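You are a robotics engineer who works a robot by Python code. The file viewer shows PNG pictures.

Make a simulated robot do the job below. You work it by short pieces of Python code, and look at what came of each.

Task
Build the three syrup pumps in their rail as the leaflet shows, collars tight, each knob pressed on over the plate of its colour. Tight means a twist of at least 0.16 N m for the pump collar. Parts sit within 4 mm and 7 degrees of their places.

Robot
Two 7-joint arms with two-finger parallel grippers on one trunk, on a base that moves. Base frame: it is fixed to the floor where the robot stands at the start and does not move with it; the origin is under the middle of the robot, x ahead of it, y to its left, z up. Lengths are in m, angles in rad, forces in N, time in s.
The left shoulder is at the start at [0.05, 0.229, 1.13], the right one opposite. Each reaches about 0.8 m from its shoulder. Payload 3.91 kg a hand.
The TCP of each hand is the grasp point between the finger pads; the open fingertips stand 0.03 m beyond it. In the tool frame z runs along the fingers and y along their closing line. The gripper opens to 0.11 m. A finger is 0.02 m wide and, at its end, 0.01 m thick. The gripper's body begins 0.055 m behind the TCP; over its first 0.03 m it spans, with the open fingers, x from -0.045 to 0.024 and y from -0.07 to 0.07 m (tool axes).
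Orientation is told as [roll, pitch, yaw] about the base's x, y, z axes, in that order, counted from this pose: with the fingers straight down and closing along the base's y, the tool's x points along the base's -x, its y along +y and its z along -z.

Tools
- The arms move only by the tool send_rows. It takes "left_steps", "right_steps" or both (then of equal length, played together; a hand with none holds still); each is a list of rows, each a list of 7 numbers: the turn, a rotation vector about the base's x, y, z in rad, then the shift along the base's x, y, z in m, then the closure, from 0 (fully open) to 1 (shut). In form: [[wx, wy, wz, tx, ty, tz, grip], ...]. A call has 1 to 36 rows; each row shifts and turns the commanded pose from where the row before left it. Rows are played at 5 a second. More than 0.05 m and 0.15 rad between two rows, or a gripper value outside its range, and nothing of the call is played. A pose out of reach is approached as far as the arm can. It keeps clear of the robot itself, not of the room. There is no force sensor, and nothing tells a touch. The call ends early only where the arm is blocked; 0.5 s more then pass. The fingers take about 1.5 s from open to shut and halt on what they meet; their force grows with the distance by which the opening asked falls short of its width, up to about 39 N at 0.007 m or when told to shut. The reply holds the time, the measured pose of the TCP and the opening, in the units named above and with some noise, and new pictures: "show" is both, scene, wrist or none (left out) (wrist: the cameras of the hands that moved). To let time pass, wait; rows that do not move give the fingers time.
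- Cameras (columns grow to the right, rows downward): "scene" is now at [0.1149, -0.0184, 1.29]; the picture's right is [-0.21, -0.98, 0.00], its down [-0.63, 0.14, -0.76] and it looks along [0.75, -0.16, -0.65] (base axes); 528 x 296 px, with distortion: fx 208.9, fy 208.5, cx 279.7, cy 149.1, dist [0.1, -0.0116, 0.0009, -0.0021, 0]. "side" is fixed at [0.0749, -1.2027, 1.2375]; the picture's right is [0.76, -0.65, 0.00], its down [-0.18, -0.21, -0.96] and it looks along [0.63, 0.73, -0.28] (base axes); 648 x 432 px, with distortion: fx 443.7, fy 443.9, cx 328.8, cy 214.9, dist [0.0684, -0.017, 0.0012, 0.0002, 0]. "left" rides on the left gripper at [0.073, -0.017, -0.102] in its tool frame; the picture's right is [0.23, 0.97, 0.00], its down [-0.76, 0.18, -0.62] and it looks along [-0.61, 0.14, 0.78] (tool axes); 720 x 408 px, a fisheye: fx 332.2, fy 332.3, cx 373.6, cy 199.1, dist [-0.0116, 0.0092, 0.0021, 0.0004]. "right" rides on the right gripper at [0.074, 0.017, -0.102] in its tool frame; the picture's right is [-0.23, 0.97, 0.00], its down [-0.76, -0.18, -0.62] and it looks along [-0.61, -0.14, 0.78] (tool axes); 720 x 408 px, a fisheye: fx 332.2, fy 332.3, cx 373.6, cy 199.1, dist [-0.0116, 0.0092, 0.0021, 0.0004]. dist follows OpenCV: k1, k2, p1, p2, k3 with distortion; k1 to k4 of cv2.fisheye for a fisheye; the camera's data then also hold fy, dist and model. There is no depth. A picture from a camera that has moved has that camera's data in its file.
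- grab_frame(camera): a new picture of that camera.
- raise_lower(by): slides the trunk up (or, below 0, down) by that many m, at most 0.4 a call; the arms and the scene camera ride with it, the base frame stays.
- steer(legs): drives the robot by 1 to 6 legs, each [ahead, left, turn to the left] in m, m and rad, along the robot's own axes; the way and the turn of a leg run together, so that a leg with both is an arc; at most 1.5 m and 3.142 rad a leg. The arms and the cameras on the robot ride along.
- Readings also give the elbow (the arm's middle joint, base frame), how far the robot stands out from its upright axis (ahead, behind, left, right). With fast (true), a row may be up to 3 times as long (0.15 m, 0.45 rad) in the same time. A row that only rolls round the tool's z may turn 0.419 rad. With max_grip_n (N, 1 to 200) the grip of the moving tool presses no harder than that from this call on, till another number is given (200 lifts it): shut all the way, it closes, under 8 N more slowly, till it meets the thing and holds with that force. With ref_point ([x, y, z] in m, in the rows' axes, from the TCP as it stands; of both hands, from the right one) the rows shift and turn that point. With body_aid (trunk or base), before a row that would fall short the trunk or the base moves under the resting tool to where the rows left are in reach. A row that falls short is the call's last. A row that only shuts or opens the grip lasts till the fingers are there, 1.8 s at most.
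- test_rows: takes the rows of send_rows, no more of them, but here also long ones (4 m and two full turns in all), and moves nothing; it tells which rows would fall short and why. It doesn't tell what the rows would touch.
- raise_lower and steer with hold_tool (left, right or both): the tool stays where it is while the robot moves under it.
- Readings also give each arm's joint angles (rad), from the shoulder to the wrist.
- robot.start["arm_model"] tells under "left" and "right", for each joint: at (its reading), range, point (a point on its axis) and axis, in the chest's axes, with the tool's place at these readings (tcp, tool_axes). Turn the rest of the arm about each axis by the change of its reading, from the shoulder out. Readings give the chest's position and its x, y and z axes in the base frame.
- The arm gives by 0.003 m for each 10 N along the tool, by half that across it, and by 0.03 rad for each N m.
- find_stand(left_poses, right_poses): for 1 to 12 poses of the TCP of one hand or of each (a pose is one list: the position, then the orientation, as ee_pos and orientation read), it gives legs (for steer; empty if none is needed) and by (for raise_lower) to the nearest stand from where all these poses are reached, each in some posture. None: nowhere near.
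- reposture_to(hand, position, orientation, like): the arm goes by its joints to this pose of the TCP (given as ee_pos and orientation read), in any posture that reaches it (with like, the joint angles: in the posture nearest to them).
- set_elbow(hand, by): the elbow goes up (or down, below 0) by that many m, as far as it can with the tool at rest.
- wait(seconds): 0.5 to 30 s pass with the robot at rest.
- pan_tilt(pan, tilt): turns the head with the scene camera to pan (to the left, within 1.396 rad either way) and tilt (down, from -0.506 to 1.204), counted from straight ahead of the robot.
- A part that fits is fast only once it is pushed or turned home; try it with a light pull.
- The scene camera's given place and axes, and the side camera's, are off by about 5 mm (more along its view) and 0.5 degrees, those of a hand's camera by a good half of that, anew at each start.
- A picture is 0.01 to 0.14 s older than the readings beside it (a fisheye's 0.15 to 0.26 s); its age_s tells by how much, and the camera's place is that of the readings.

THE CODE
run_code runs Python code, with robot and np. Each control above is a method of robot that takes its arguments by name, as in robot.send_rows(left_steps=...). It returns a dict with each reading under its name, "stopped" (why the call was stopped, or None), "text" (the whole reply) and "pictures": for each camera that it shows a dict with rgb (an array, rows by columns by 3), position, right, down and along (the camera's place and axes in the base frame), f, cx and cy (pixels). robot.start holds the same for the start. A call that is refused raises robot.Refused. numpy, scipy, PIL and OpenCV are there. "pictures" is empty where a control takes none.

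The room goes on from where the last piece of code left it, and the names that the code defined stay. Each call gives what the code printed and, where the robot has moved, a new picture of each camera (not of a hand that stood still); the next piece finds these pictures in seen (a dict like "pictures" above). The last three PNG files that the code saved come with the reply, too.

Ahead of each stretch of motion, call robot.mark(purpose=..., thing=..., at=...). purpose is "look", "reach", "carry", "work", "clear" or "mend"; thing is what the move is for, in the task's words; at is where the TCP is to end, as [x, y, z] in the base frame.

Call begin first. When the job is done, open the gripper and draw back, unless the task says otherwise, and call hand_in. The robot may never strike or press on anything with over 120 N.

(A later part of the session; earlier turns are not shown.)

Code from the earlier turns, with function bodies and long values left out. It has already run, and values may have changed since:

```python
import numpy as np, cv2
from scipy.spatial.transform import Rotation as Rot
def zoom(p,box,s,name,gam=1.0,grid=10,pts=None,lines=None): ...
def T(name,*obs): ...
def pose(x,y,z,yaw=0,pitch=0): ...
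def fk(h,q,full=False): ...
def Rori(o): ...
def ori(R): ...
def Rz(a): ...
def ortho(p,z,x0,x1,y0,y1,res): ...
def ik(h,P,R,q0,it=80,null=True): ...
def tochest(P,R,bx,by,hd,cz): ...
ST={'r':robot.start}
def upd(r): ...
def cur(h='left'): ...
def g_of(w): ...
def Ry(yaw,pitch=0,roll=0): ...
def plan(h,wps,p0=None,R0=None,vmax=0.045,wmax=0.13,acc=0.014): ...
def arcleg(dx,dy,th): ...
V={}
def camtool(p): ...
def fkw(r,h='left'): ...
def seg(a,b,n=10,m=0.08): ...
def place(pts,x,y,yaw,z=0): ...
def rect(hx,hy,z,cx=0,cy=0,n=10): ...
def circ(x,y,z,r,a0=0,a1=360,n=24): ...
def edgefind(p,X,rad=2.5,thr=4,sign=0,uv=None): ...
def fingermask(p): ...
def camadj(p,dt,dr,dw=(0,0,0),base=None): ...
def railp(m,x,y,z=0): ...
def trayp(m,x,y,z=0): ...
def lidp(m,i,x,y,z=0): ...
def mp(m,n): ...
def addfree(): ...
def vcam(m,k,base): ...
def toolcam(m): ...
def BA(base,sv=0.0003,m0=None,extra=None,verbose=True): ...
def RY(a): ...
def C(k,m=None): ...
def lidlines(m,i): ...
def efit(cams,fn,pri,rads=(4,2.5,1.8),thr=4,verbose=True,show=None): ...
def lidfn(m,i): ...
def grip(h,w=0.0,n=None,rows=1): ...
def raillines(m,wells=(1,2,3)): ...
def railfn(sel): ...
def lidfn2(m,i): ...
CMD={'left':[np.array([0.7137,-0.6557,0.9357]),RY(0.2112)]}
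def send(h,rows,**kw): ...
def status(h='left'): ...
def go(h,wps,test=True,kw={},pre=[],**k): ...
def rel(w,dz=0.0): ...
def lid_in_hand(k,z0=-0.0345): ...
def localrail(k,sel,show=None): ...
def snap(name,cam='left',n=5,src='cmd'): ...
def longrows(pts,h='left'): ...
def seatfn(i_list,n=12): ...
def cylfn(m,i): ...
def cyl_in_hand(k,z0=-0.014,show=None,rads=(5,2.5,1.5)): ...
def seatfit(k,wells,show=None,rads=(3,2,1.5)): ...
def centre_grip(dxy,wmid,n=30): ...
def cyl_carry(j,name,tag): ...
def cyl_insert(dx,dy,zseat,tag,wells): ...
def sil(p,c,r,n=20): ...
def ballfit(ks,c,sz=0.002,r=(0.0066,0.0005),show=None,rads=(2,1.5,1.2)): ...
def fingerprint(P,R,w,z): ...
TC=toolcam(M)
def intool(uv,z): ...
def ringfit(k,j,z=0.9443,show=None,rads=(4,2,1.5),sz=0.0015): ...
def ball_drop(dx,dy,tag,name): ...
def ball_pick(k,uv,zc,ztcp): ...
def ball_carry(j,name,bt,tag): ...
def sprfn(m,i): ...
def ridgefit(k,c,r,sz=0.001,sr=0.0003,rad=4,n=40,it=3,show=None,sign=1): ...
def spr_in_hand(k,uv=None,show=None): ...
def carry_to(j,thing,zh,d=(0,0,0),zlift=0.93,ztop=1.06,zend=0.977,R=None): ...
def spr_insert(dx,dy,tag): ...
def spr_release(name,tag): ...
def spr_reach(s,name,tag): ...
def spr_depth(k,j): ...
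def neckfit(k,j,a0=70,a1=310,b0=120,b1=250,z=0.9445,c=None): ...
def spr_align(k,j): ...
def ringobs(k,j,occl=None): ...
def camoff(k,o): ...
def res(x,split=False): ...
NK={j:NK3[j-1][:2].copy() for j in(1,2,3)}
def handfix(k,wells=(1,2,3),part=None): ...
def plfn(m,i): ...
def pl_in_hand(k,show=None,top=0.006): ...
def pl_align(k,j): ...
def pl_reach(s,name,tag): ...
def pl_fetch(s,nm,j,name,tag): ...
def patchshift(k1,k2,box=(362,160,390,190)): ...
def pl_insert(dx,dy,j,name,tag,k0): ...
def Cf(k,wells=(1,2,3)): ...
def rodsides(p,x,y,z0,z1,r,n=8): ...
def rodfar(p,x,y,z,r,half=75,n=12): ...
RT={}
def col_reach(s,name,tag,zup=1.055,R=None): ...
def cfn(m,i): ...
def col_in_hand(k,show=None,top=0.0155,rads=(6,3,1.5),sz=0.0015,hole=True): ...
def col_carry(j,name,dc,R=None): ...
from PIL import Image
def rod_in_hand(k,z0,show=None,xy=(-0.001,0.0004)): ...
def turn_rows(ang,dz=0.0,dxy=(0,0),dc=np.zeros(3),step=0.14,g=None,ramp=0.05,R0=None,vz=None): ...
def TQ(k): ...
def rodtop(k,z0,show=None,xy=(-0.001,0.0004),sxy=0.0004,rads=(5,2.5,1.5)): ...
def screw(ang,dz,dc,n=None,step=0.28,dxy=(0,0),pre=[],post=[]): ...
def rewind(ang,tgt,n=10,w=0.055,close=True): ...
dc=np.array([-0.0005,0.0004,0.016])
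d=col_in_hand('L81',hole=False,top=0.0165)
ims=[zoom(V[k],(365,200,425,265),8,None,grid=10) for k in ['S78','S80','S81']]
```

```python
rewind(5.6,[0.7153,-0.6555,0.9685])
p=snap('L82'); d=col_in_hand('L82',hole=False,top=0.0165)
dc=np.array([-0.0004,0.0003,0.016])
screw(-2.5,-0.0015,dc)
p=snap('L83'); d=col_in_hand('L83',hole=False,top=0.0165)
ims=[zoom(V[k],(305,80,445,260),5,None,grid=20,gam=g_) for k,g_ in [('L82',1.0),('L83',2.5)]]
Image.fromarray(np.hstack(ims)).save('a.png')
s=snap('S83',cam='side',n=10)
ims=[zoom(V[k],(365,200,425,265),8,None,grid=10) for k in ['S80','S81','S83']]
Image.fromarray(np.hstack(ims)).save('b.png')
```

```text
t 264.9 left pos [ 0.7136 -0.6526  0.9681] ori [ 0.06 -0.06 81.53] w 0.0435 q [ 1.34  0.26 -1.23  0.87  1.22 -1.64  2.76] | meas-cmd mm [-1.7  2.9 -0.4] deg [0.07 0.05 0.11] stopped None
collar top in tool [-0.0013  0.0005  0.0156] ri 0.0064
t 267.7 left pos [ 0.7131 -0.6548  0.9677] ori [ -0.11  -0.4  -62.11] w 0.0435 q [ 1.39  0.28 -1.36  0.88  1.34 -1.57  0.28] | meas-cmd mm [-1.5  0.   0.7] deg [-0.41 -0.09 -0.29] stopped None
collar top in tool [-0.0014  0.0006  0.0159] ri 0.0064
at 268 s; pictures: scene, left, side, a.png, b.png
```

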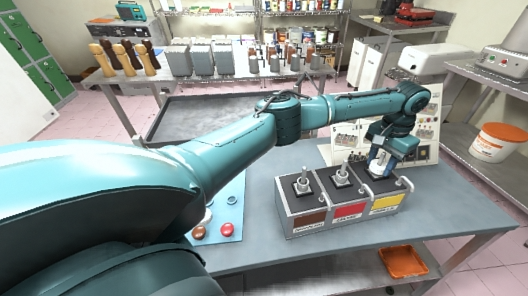

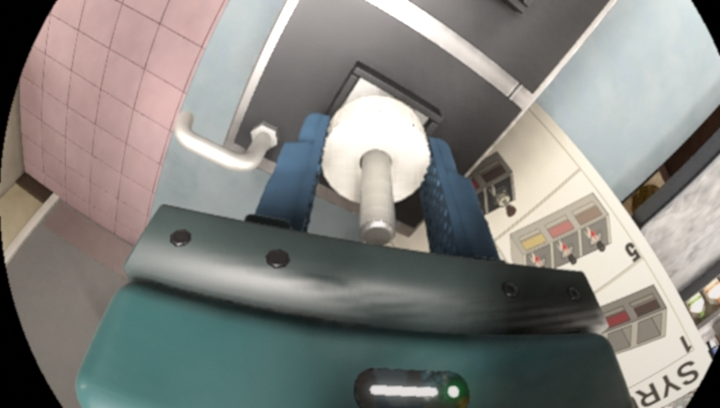

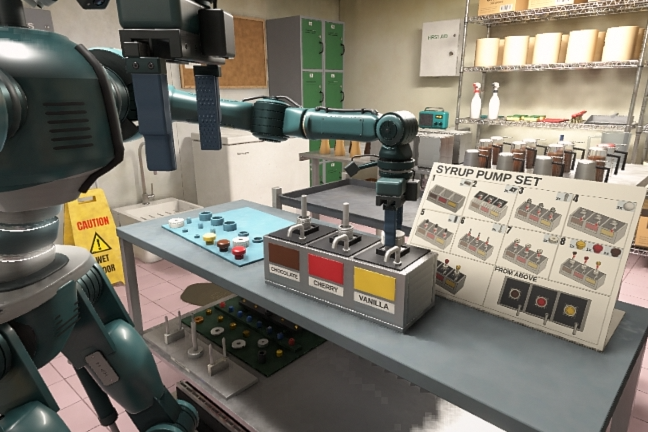

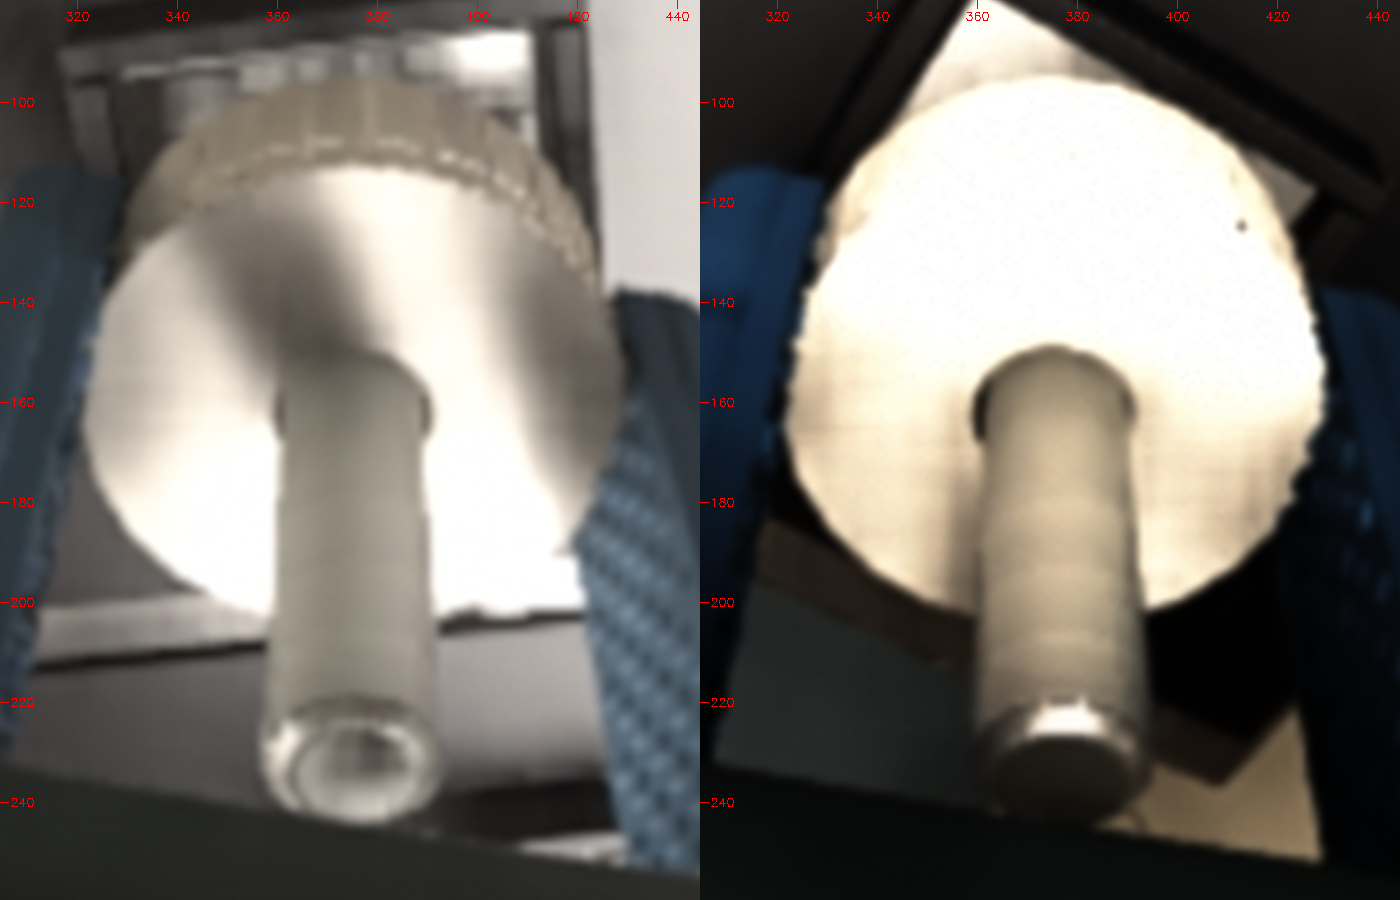

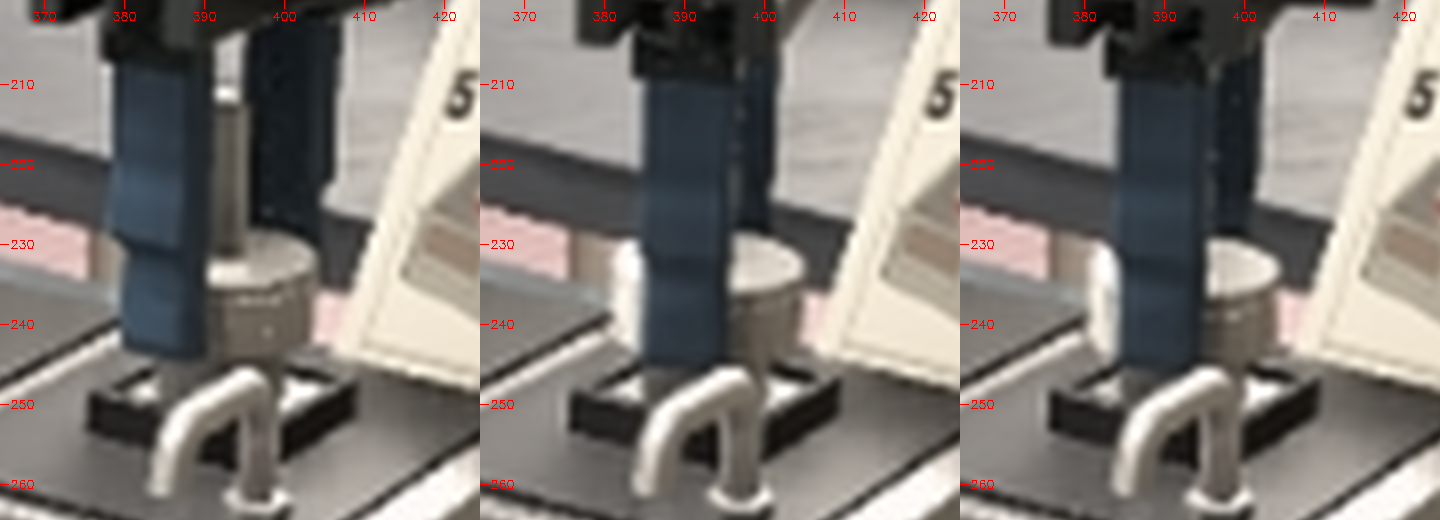

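```python
screw(-3.1,-0.0016,dc)
p=snap('L84'); d=col_in_hand('L84',hole=False,top=0.0165)
ims=[zoom(V[k],(305,80,445,260),5,None,grid=20,gam=g_) for k,g_ in [('L82',1.0),('L84',1.3)]]
Image.fromarray(np.hstack(ims)).save('a.png')
s=snap('S84',cam='side',n=10)
ims=[zoom(V[k],(365,200,425,265),8,None,grid=10) for k in ['S81','S83','S84']]
Image.fromarray(np.hstack(ims)).save('b.png')
```

```text
t 270.8 left pos [ 0.7135 -0.6536  0.9666] ori [ -0.06  -0.06 120.44] w 0.0435 q [ 1.43  0.28 -1.47  0.86  1.43 -1.53 -2.82] | meas-cmd mm [-2.   1.7  1.2] deg [ 0.08 -0.02 -0.13] stopped None
collar top in tool [-0.0016  0.0006  0.016 ] ri 0.0064
at 271 s; pictures: scene, left, side, a.png, b.png
```

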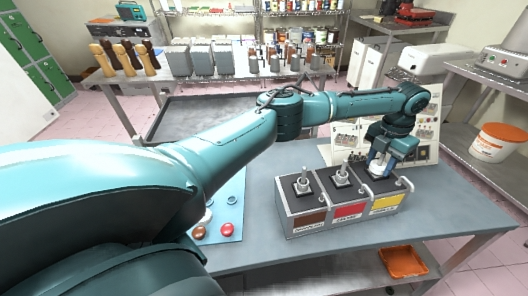

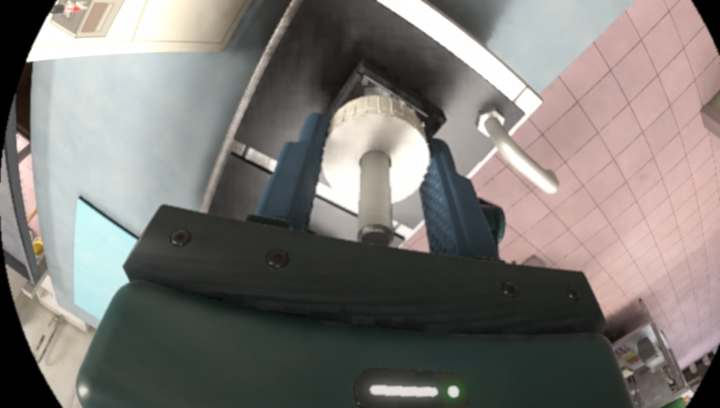

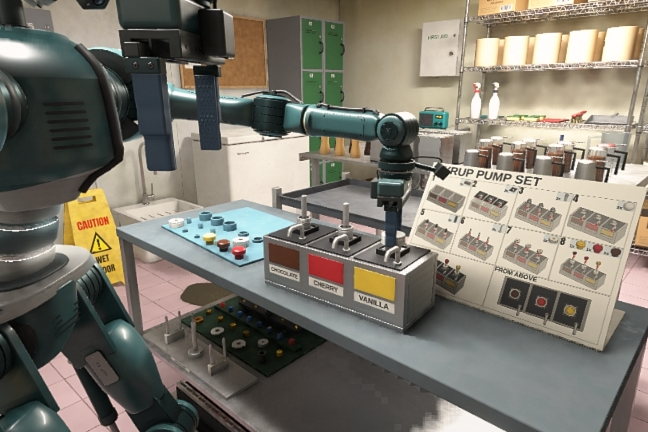

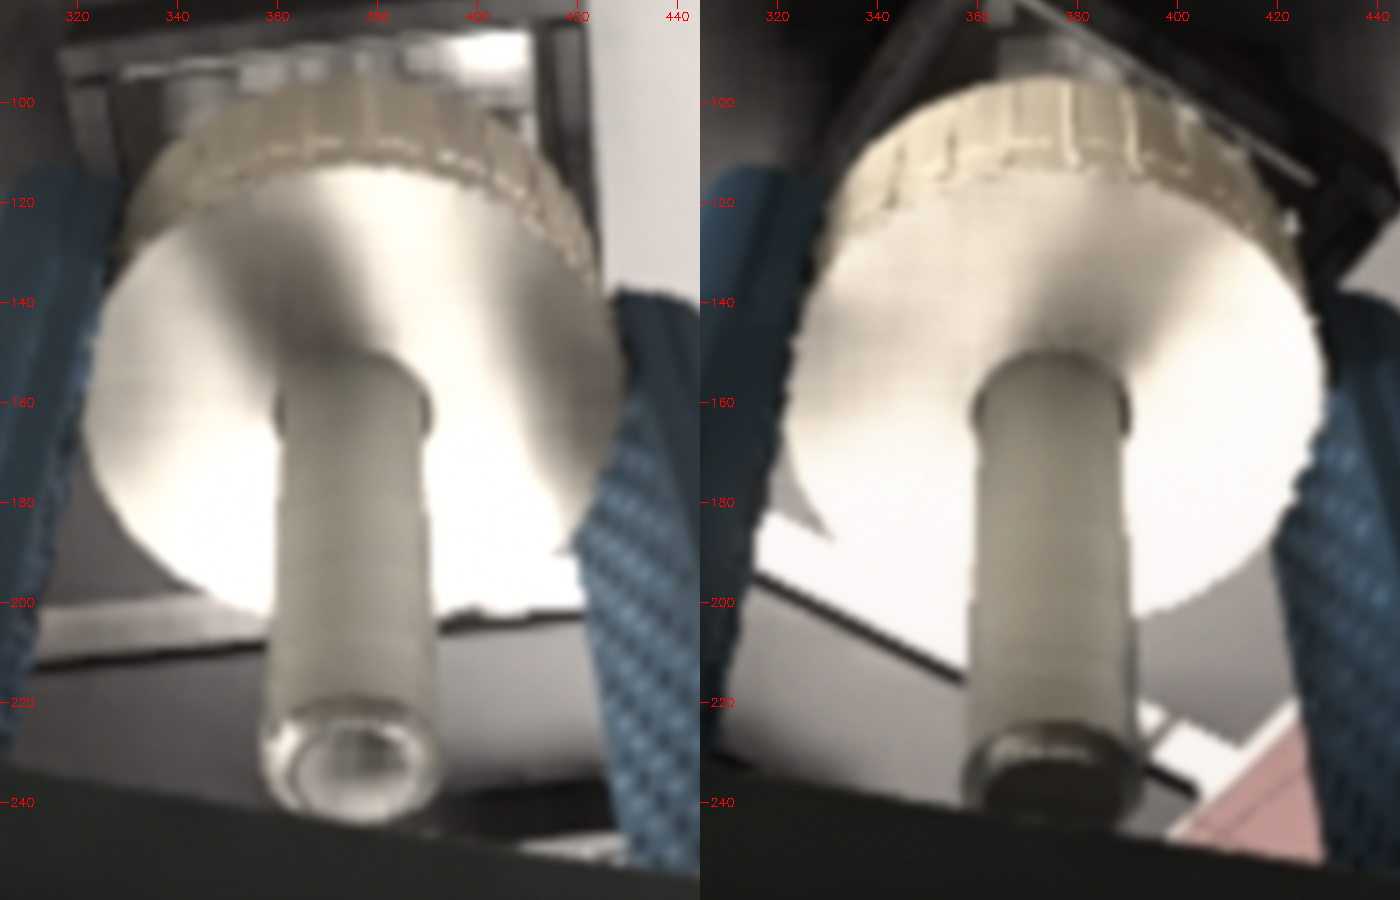

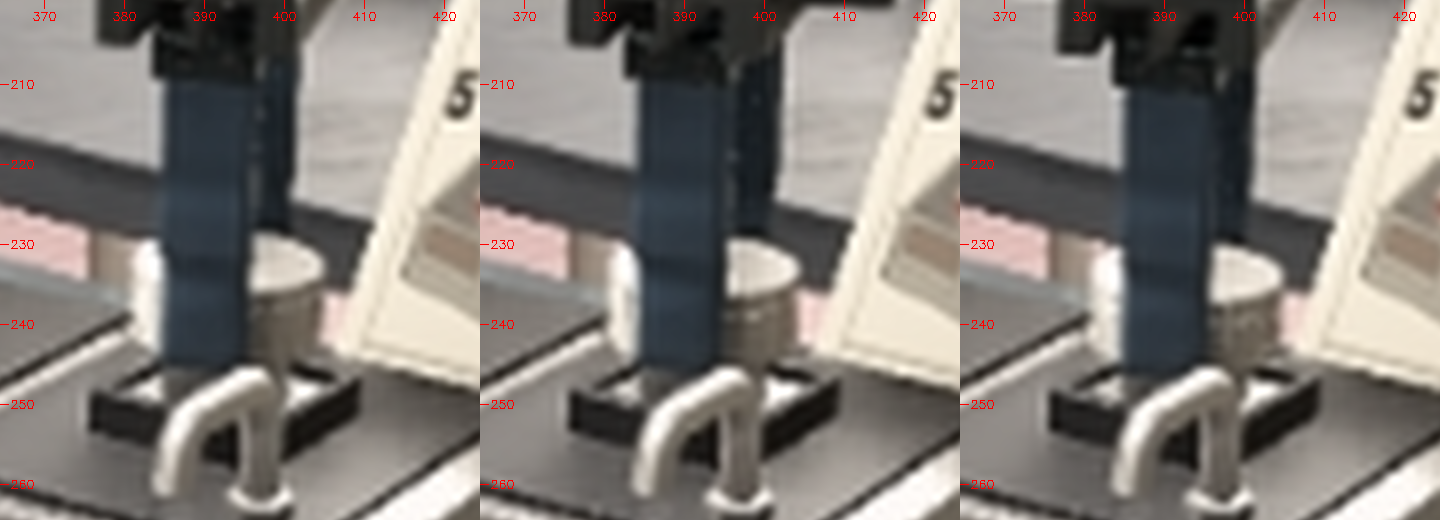

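```python
rewind(5.6,[0.7153,-0.6555,0.9660])
p=snap('L85'); d=col_in_hand('L85',hole=False,top=0.0165)
screw(-2.3,-0.0012,dc,step=0.22)
p=snap('L86'); d=col_in_hand('L86',hole=False,top=0.0165)
ims=[zoom(V[k],(305,80,445,260),5,None,grid=20,gam=g_) for k,g_ in [('L85',1.0),('L86',2.5)]]
Image.fromarray(np.hstack(ims)).save('a.png')
s=snap('S86',cam='side',n=10)
ims=[zoom(V[k],(365,200,425,265),8,None,grid=10) for k in ['S83','S84','S86']]
Image.fromarray(np.hstack(ims)).save('b.png')
```

```text
t 276.1 left pos [ 0.7134 -0.6536  0.9665] ori [ 0.   -0.11 81.76] w 0.0423 q [ 1.36  0.26 -1.27  0.86  1.26 -1.62  2.77] | meas-cmd mm [-1.9  1.9  0.5] deg [ 0.11 -0.02  0.34] stopped None
collar top in tool [-0.0012  0.0005  0.0153] ri 0.0064
t 279.2 left pos [ 0.7127 -0.6555  0.9664] ori [ -0.4   -0.06 -50.02] w 0.0450 q [ 1.39  0.27 -1.35  0.87  1.34 -1.58  0.48] | meas-cmd mm [-1.9 -0.6  1.6] deg [-0.3   0.27  0.34] stopped None
collar top in tool [-0.0017  0.0003  0.0147] ri 0.0064
at 279 s; pictures: scene, left, side, a.png, b.png
```

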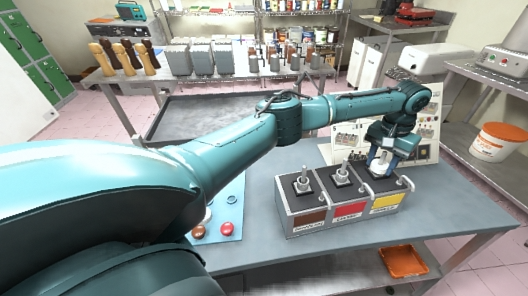

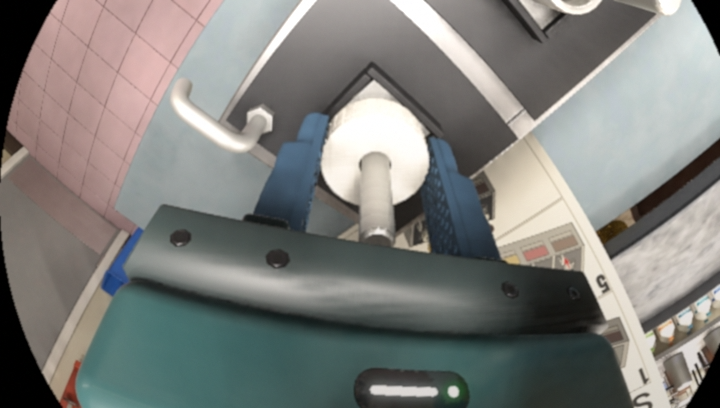

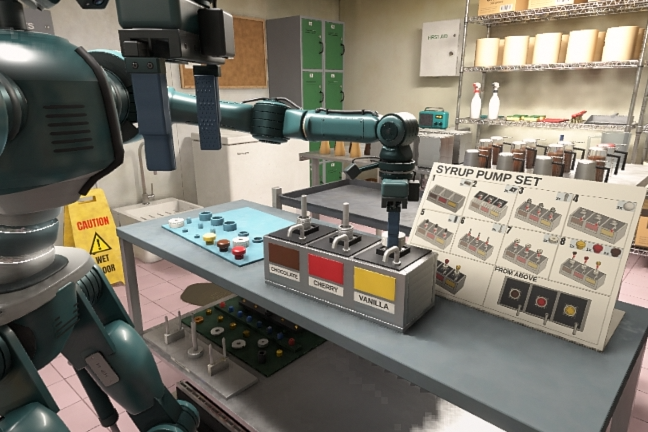

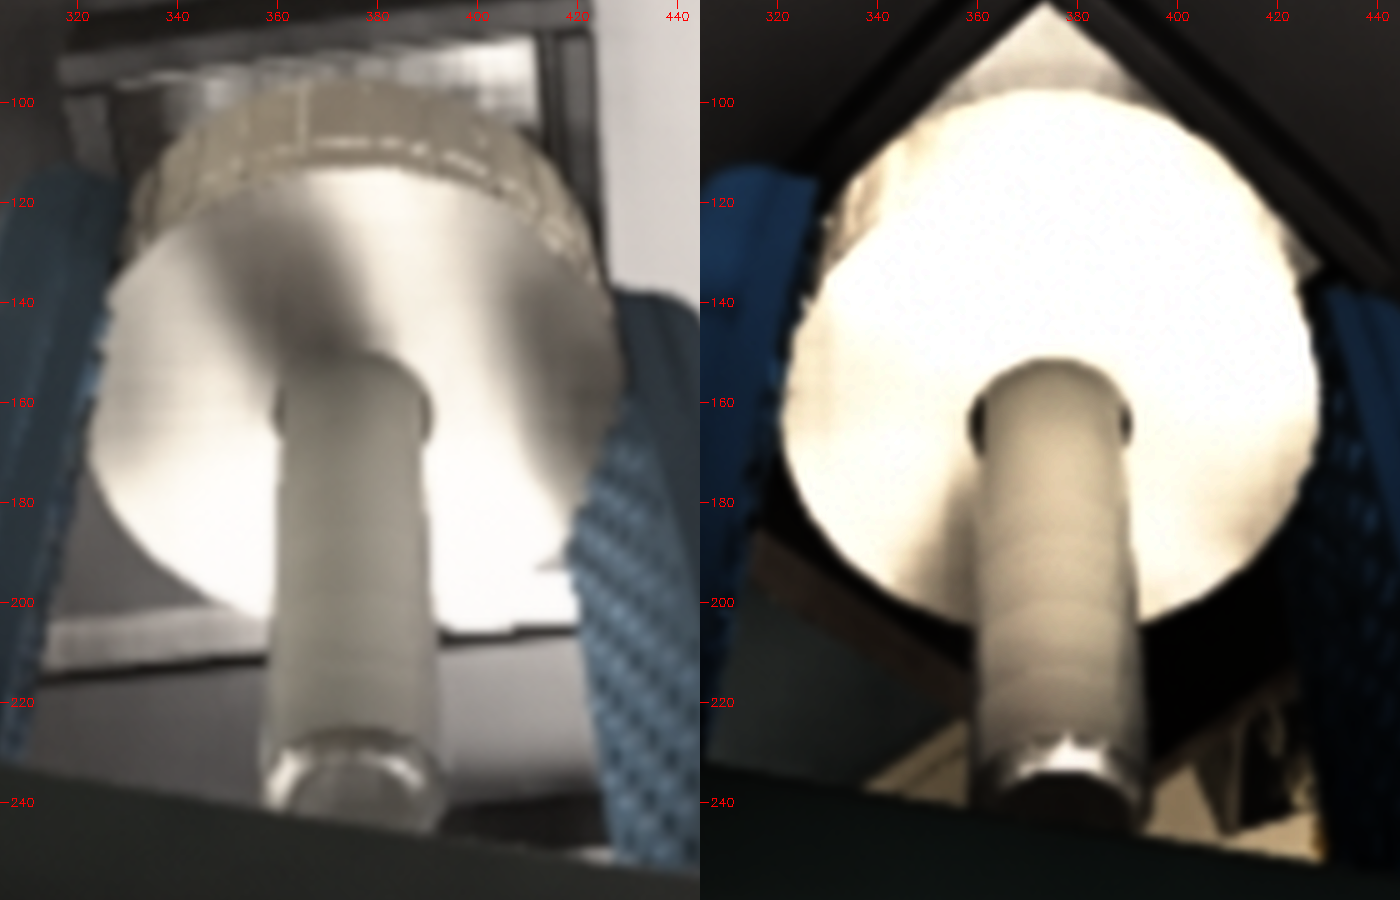

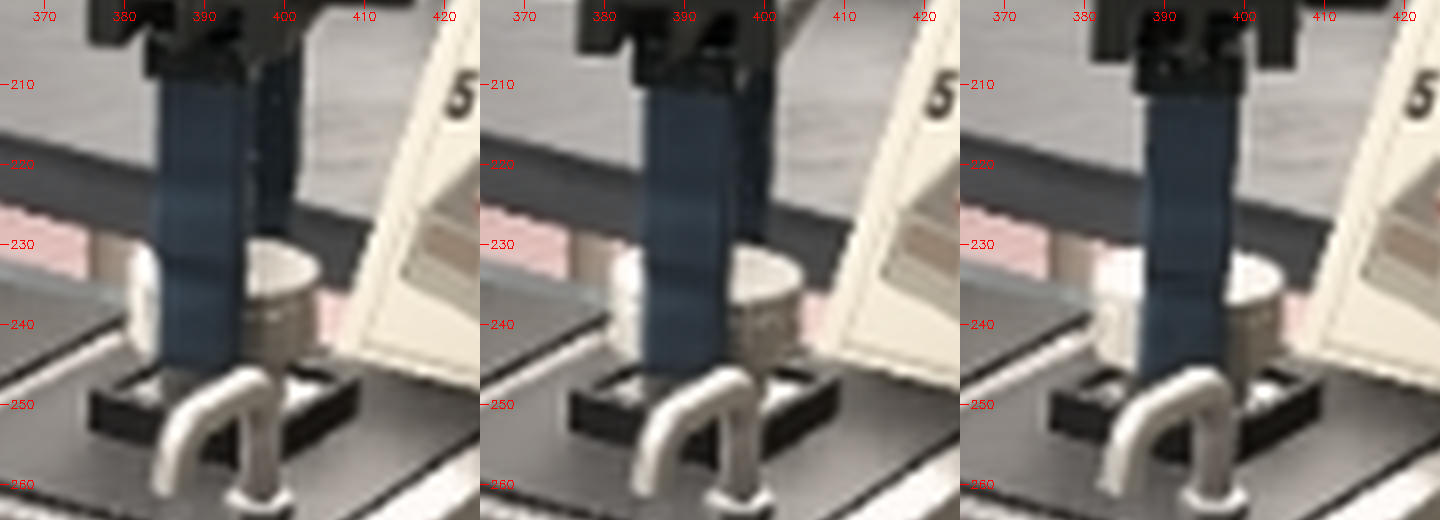

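```python
def imrot(k1,k2,mask=None):
    """rigid rotation of the hand camera between two pictures, from far features; returns rotvec in base axes (deg)"""
    a=cv2.cvtColor(V[k1]['rgb'],cv2.COLOR_RGB2GRAY); b=cv2.cvtColor(V[k2]['rgb'],cv2.COLOR_RGB2GRAY)
    m=np.zeros_like(a); m[15:200,40:700]=255; m[200:330,40:120]=255; m[200:300,620:700]=255; m[0:260,200:550]=0
    pts=cv2.goodFeaturesToTrack(a,150,0.01,8,mask=m); p2,st,_=cv2.calcOpticalFlowPyrLK(a,b,pts,None,winSize=(15,15),maxLevel=2)
    ok=st.ravel()==1; P=pts[ok,0]; Q=p2[ok,0]
    K=np.array([[TC['f'],0,TC['cx']],[0,TC['fy'],TC['cy']],[0,0,1]])
    def rays(u):
        n=cv2.fisheye.undistortPoints(u.reshape(-1,1,2).astype(float),K,np.array(TC['dist']))[:,0]; r=np.c_[n,np.ones(len(n))]; r/=np.linalg.norm(r,axis=1)[:,None]
        return r@np.array([TC['right'],TC['down'],TC['along']])@V[k1]['Rt'].T
    A,B=rays(P),rays(Q); w=np.ones(len(A))
    for _ in range(6):
        R_,_=Rot.align_vectors(A,B,weights=w); e=np.linalg.norm(A-R_.apply(B),axis=1); w=1/(1+(e/0.002)**2)
    return np.degrees(R_.as_rotvec()),len(A),np.median(e)
robot.mark(purpose='clear',thing='pump collar on the vanilla cylinder',at=[0.715,-0.655,1.05])
send('left',[[0,0,0,0,0,0,g_of(0.056)]])
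p=snap('L87'); print('spring-back',imrot('L86','L87'))
s=snap('S87',cam='side',n=10)
a=V['S73']['rgb'].astype(int); b=s['rgb'].astype(int)
ims=[zoom(V[k],(255,200,450,340),3.6,None,grid=20) for k in ['S73','S87']]
Image.fromarray(np.hstack(ims)).save('a.png')
dd=np.clip(np.abs(a-b)*4,0,255).astype(np.uint8); zoom(dd,(255,200,450,340),5,'b.png')
```

```text
t 279.8 left pos [ 0.7139 -0.653   0.9662] ori [ -0.4    0.   -50.13] w 0.0557 q [ 1.39  0.28 -1.35  0.88  1.34 -1.58  0.48] | meas-cmd mm [-0.7  1.9  1.4] deg [-0.26  0.31  0.23] stopped None
spring-back (array([ 0.1828,  0.0768, -0.6103]), 150, np.float64(0.0020078823174371372))
at 280 s; pictures: scene, left, side, a.png, b.png
```

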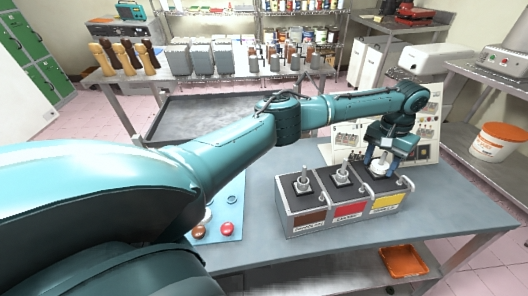

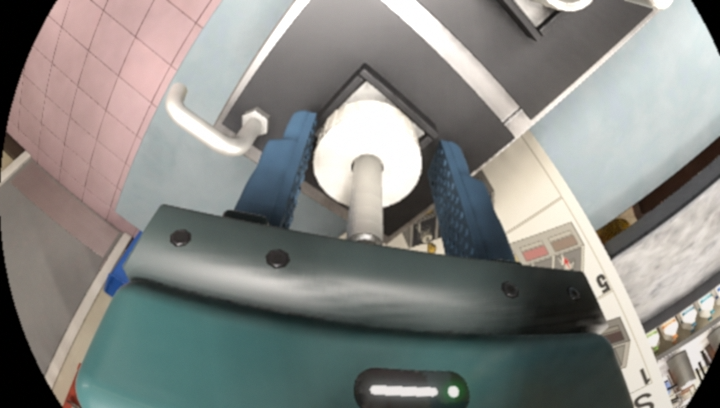

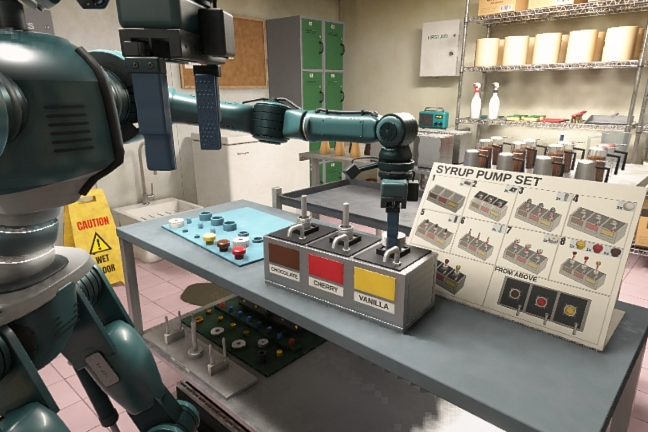

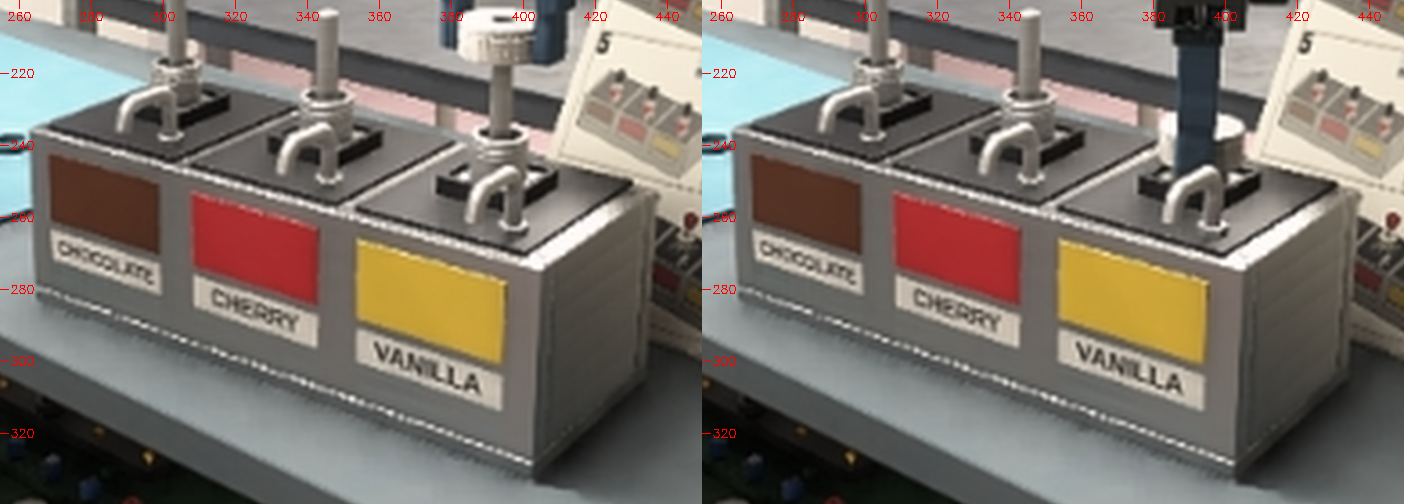

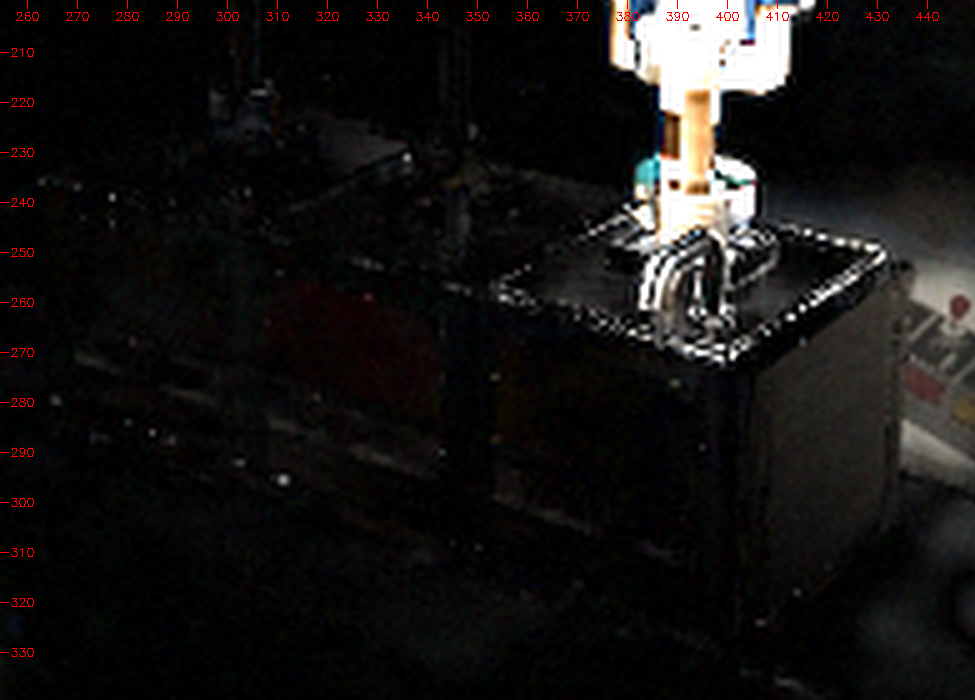

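```python
def imrot(k1,k2,show=None):
    """rotation of the hand camera between two pictures with a shared shift acting by per-feature nearness (table/floor planes)"""
    a=cv2.cvtColor(V[k1]['rgb'],cv2.COLOR_RGB2GRAY); b=cv2.cvtColor(V[k2]['rgb'],cv2.COLOR_RGB2GRAY)
    m=np.zeros_like(a); cv2.ellipse(m,(373,199),(335,335),0,0,360,255,-1); m[:8]=0
    cv2.fillPoly(m,[np.array([(150,190),(225,190),(280,100),(470,100),(520,250),(610,262),(690,408),(55,408),(100,270)],np.int32)],0)
    pts=cv2.goodFeaturesToTrack(a,400,0.003,7,mask=m); p2,st,_=cv2.calcOpticalFlowPyrLK(a,b,pts,None,winSize=(13,13),maxLevel=2)
    ok=st.ravel()==1; P=pts[ok,0]; Q=p2[ok,0]
    K=np.array([[TC['f'],0,TC['cx']],[0,TC['fy'],TC['cy']],[0,0,1]])
    def rays(u):
        n=cv2.fisheye.undistortPoints(u.reshape(-1,1,2).astype(float),K,np.array(TC['dist']))[:,0]; r=np.c_[n,np.ones(len(n))]; r/=np.linalg.norm(r,axis=1)[:,None]
        return r@np.array([TC['right'],TC['down'],TC['along']])@V[k1]['Rt'].T
    A,B=rays(P),rays(Q); c=C(k1)['position']
    # far = ray misses the table top and the leaflet
    t=(0.79-c[2])/np.minimum(A[:,2],-1e-3); X=c+A*t[:,None]; ax=np.array([np.cos(.211),np.sin(.211)]); u=(X[:,:2]-NK[2])@ax
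    far=(u<-0.22)|((A[:,:2]@ax>0)&(A[:,2]>-0.12))
    return P,Q,A,B,far,u
P,Q,A,B,far,u=imrot('L86','L87')
im=V['L86']['rgb'].copy(); im=cv2.resize(im,None,fx=2,fy=2)
for p_,q_,f_ in zip(P,Q,far): cv2.line(im,tuple((p_*2).astype(int)),tuple((p_*2+(q_-p_)*16).astype(int)),(255,0,0) if f_ else (0,0,255),1); cv2.circle(im,tuple((p_*2).astype(int)),2,(255,0,0) if f_ else (0,0,255),-1)
Image.fromarray(im).save('a.png')
w=far*1.0
for _ in range(6):
    R_,_=Rot.align_vectors(A,B,weights=w); e=np.linalg.norm(A-R_.apply(B),axis=1); w=far/(1+(e/0.001)**2)
print(np.degrees(R_.as_rotvec()),far.sum(),np.median(e[far]))
print(ST['r']['text'])
```

```text
[ 0.1028 -0.0442 -0.7641] 41 0.0019251417316247515
t: 279.8
left_ee_pos: [0.7139, -0.653, 0.9662]
left_orientation: [-0.007, 0.0, -0.875]
left_width: 0.0557
left_joint angles: [1.388, 0.281, -1.351, 0.876, 1.335, -1.581, 0.48]
left_elbow: [0.6339, -0.3599, 1.1545]
right_ee_pos: [0.2485, -0.8011, 1.2]
right_orientation: [-0.001, 0.0, -0.782]
right_width: 0.11
right_joint angles: [-0.339, 2.302, 0.599, 1.899, -0.88, 1.482, -2.499]
right_elbow: [-0.0475, -0.7463, 1.4029]
left joints allow a turn about the tool's z of: [3.491, -2.443]
trunk travel left (down, up): [-0.428, 0.075]
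robot x, y, heading: [0.1753, -0.3272, -0.787]
stands out: [0.659, 0.295, 0.365, 0.527]
chest position: [0.1749, -0.326, 1.2074]
chest axes: [[0.7089, -0.7054, 0.0], [0.7054, 0.7089, 0.0001], [-0.0001, -0.0001, 1.0]]
head pan, tilt: [0.75, 0.681]
at 280 s; pictures: a.png
```

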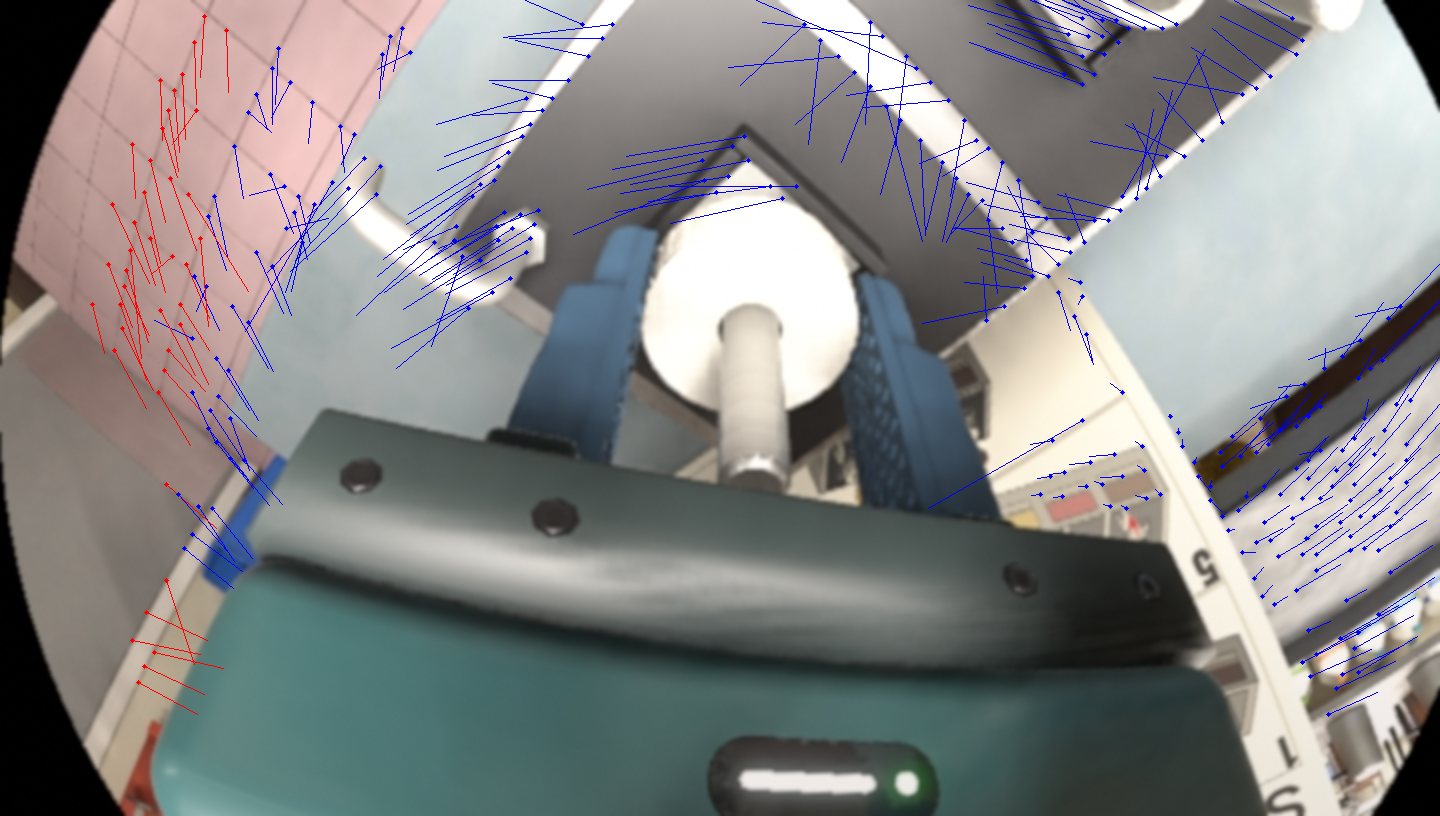

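```python
dc=col_reach((0.6623,-0.1382),'second','L88')
```

```text
t 285.1 left pos [ 0.66   -0.1356  0.8277] ori [-0.06  0.17  5.21] w 0.0648 q [ 0.99  1.8  -1.8   2.06  1.26 -0.81  1.23] | meas-cmd mm [-2.3  2.6  1.5] deg [-0.07  0.17  0.21] stopped None
collar top in tool [-0.0017 -0.0026  0.0176] ri 0.0065
at 285 s; pictures: scene, left, side, a.png
```

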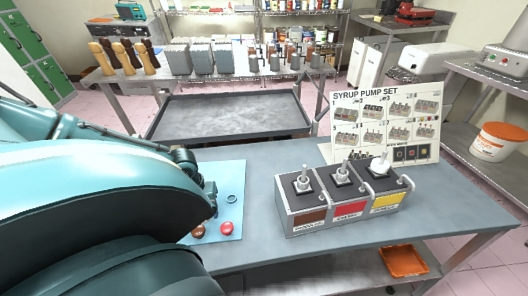

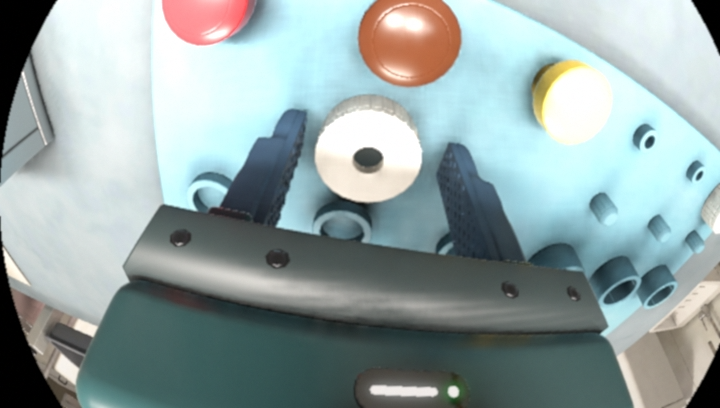

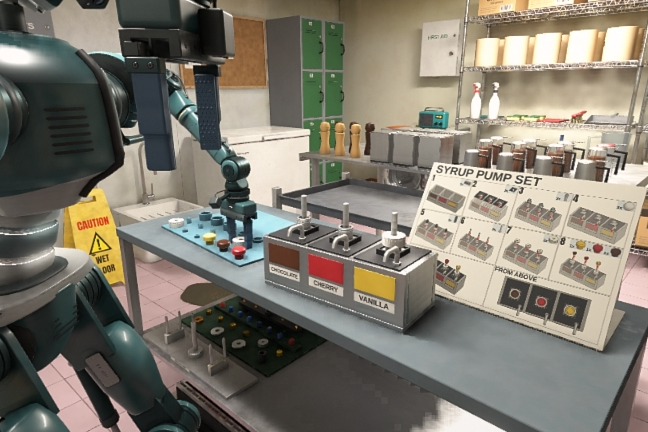

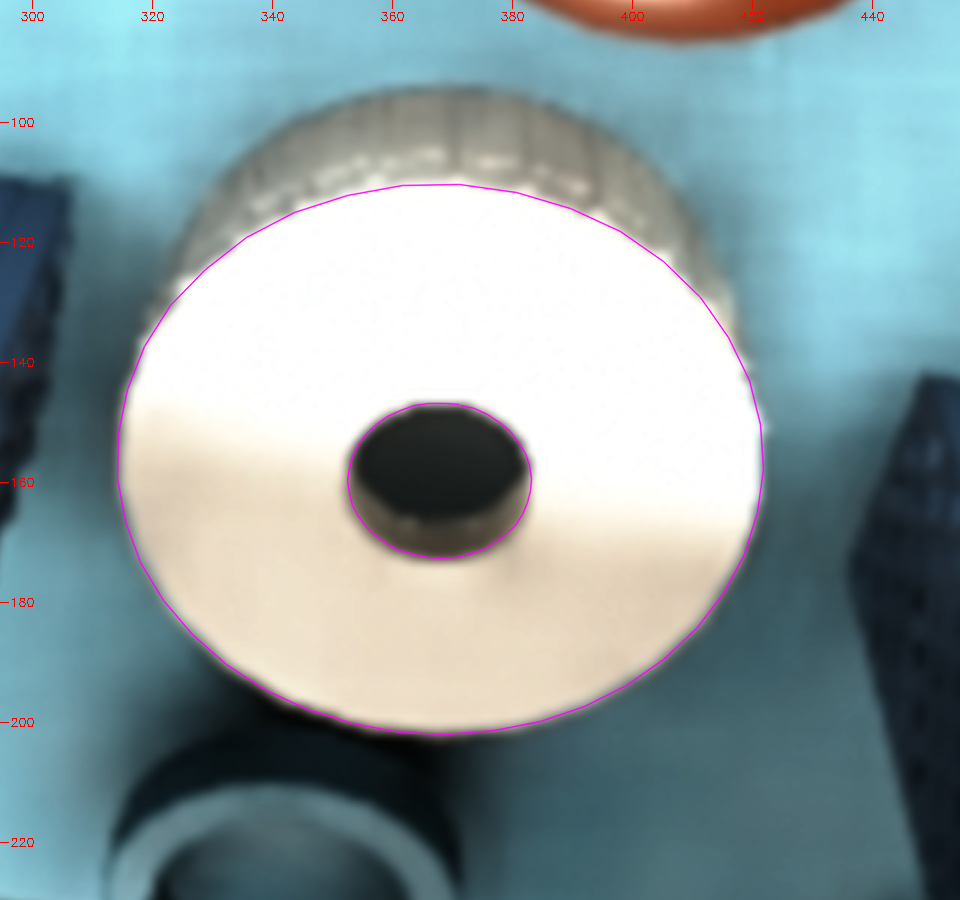

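```python
CMD['left'][0]=CMD['left'][0]+np.array([-0.0015,0.0023,0.0005])
R=CMD['left'][1]; e=R@np.array([dc[0]+0.001,dc[1]-0.0004,0])
send('left',[[0,0,0,float(e[0]),float(e[1]),-0.002,g_of(0.056)],[0,0,0,0,0,0,1.0]],max_grip_n=20)
p=snap('L89'); dc=col_in_hand('L89',show='a.png')
assert 0.041<ST['r']['left_width']<0.047
col_carry(2,'cherry',dc+np.array([0.0005,0,0]))
p=snap('L90'); dc=col_in_hand('L90',show='b.png'); o=handfix('L90',(1,))
print(p['cmd'],p['ee'],p['tcp']+o[:3]+p['Rt']@dc,RT[2])
```

```text
t 286.4 left pos [ 0.6618 -0.1393  0.8281] ori [ 0.06 -0.23  5.27] w 0.0455 q [ 0.99  1.8  -1.79  2.06  1.26 -0.82  1.24] | meas-cmd mm [ 0.  -0.4  3.4] deg [ 0.08 -0.22  0.27] stopped None
collar top in tool [-0.0008  0.0003  0.0134] ri 0.0066
t 291.0 left pos [ 0.6903 -0.5428  1.0215] ori [-0.11  0.17 12.03] w 0.0452 q [ 1.34  0.67 -1.21  1.52  1.38 -1.77  1.79] | meas-cmd mm [ 0.3 -0.3  0. ] deg [-0.15  0.14 -0.06] stopped None
collar top in tool [-0.0011  0.0004  0.014 ] ri 0.0066
hand off mm [0.7 0.3 1. ] [ 0.   -0.   -0.01] {1: 56}
[ 0.69   -0.5425  1.0215] [ 0.6903 -0.5428  1.0215] [ 0.6917 -0.5416  1.0085] {'x': np.float64(0.690153536963047), 'y': np.float64(-0.5421156306045131), 'z': np.float64(0.9949307801142157), 'r': np.float64(0.0059132440219544415), 'rt': np.float64(0.005466590056358878)}
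at 291 s; pictures: scene, left, side, a.png, b.png
```

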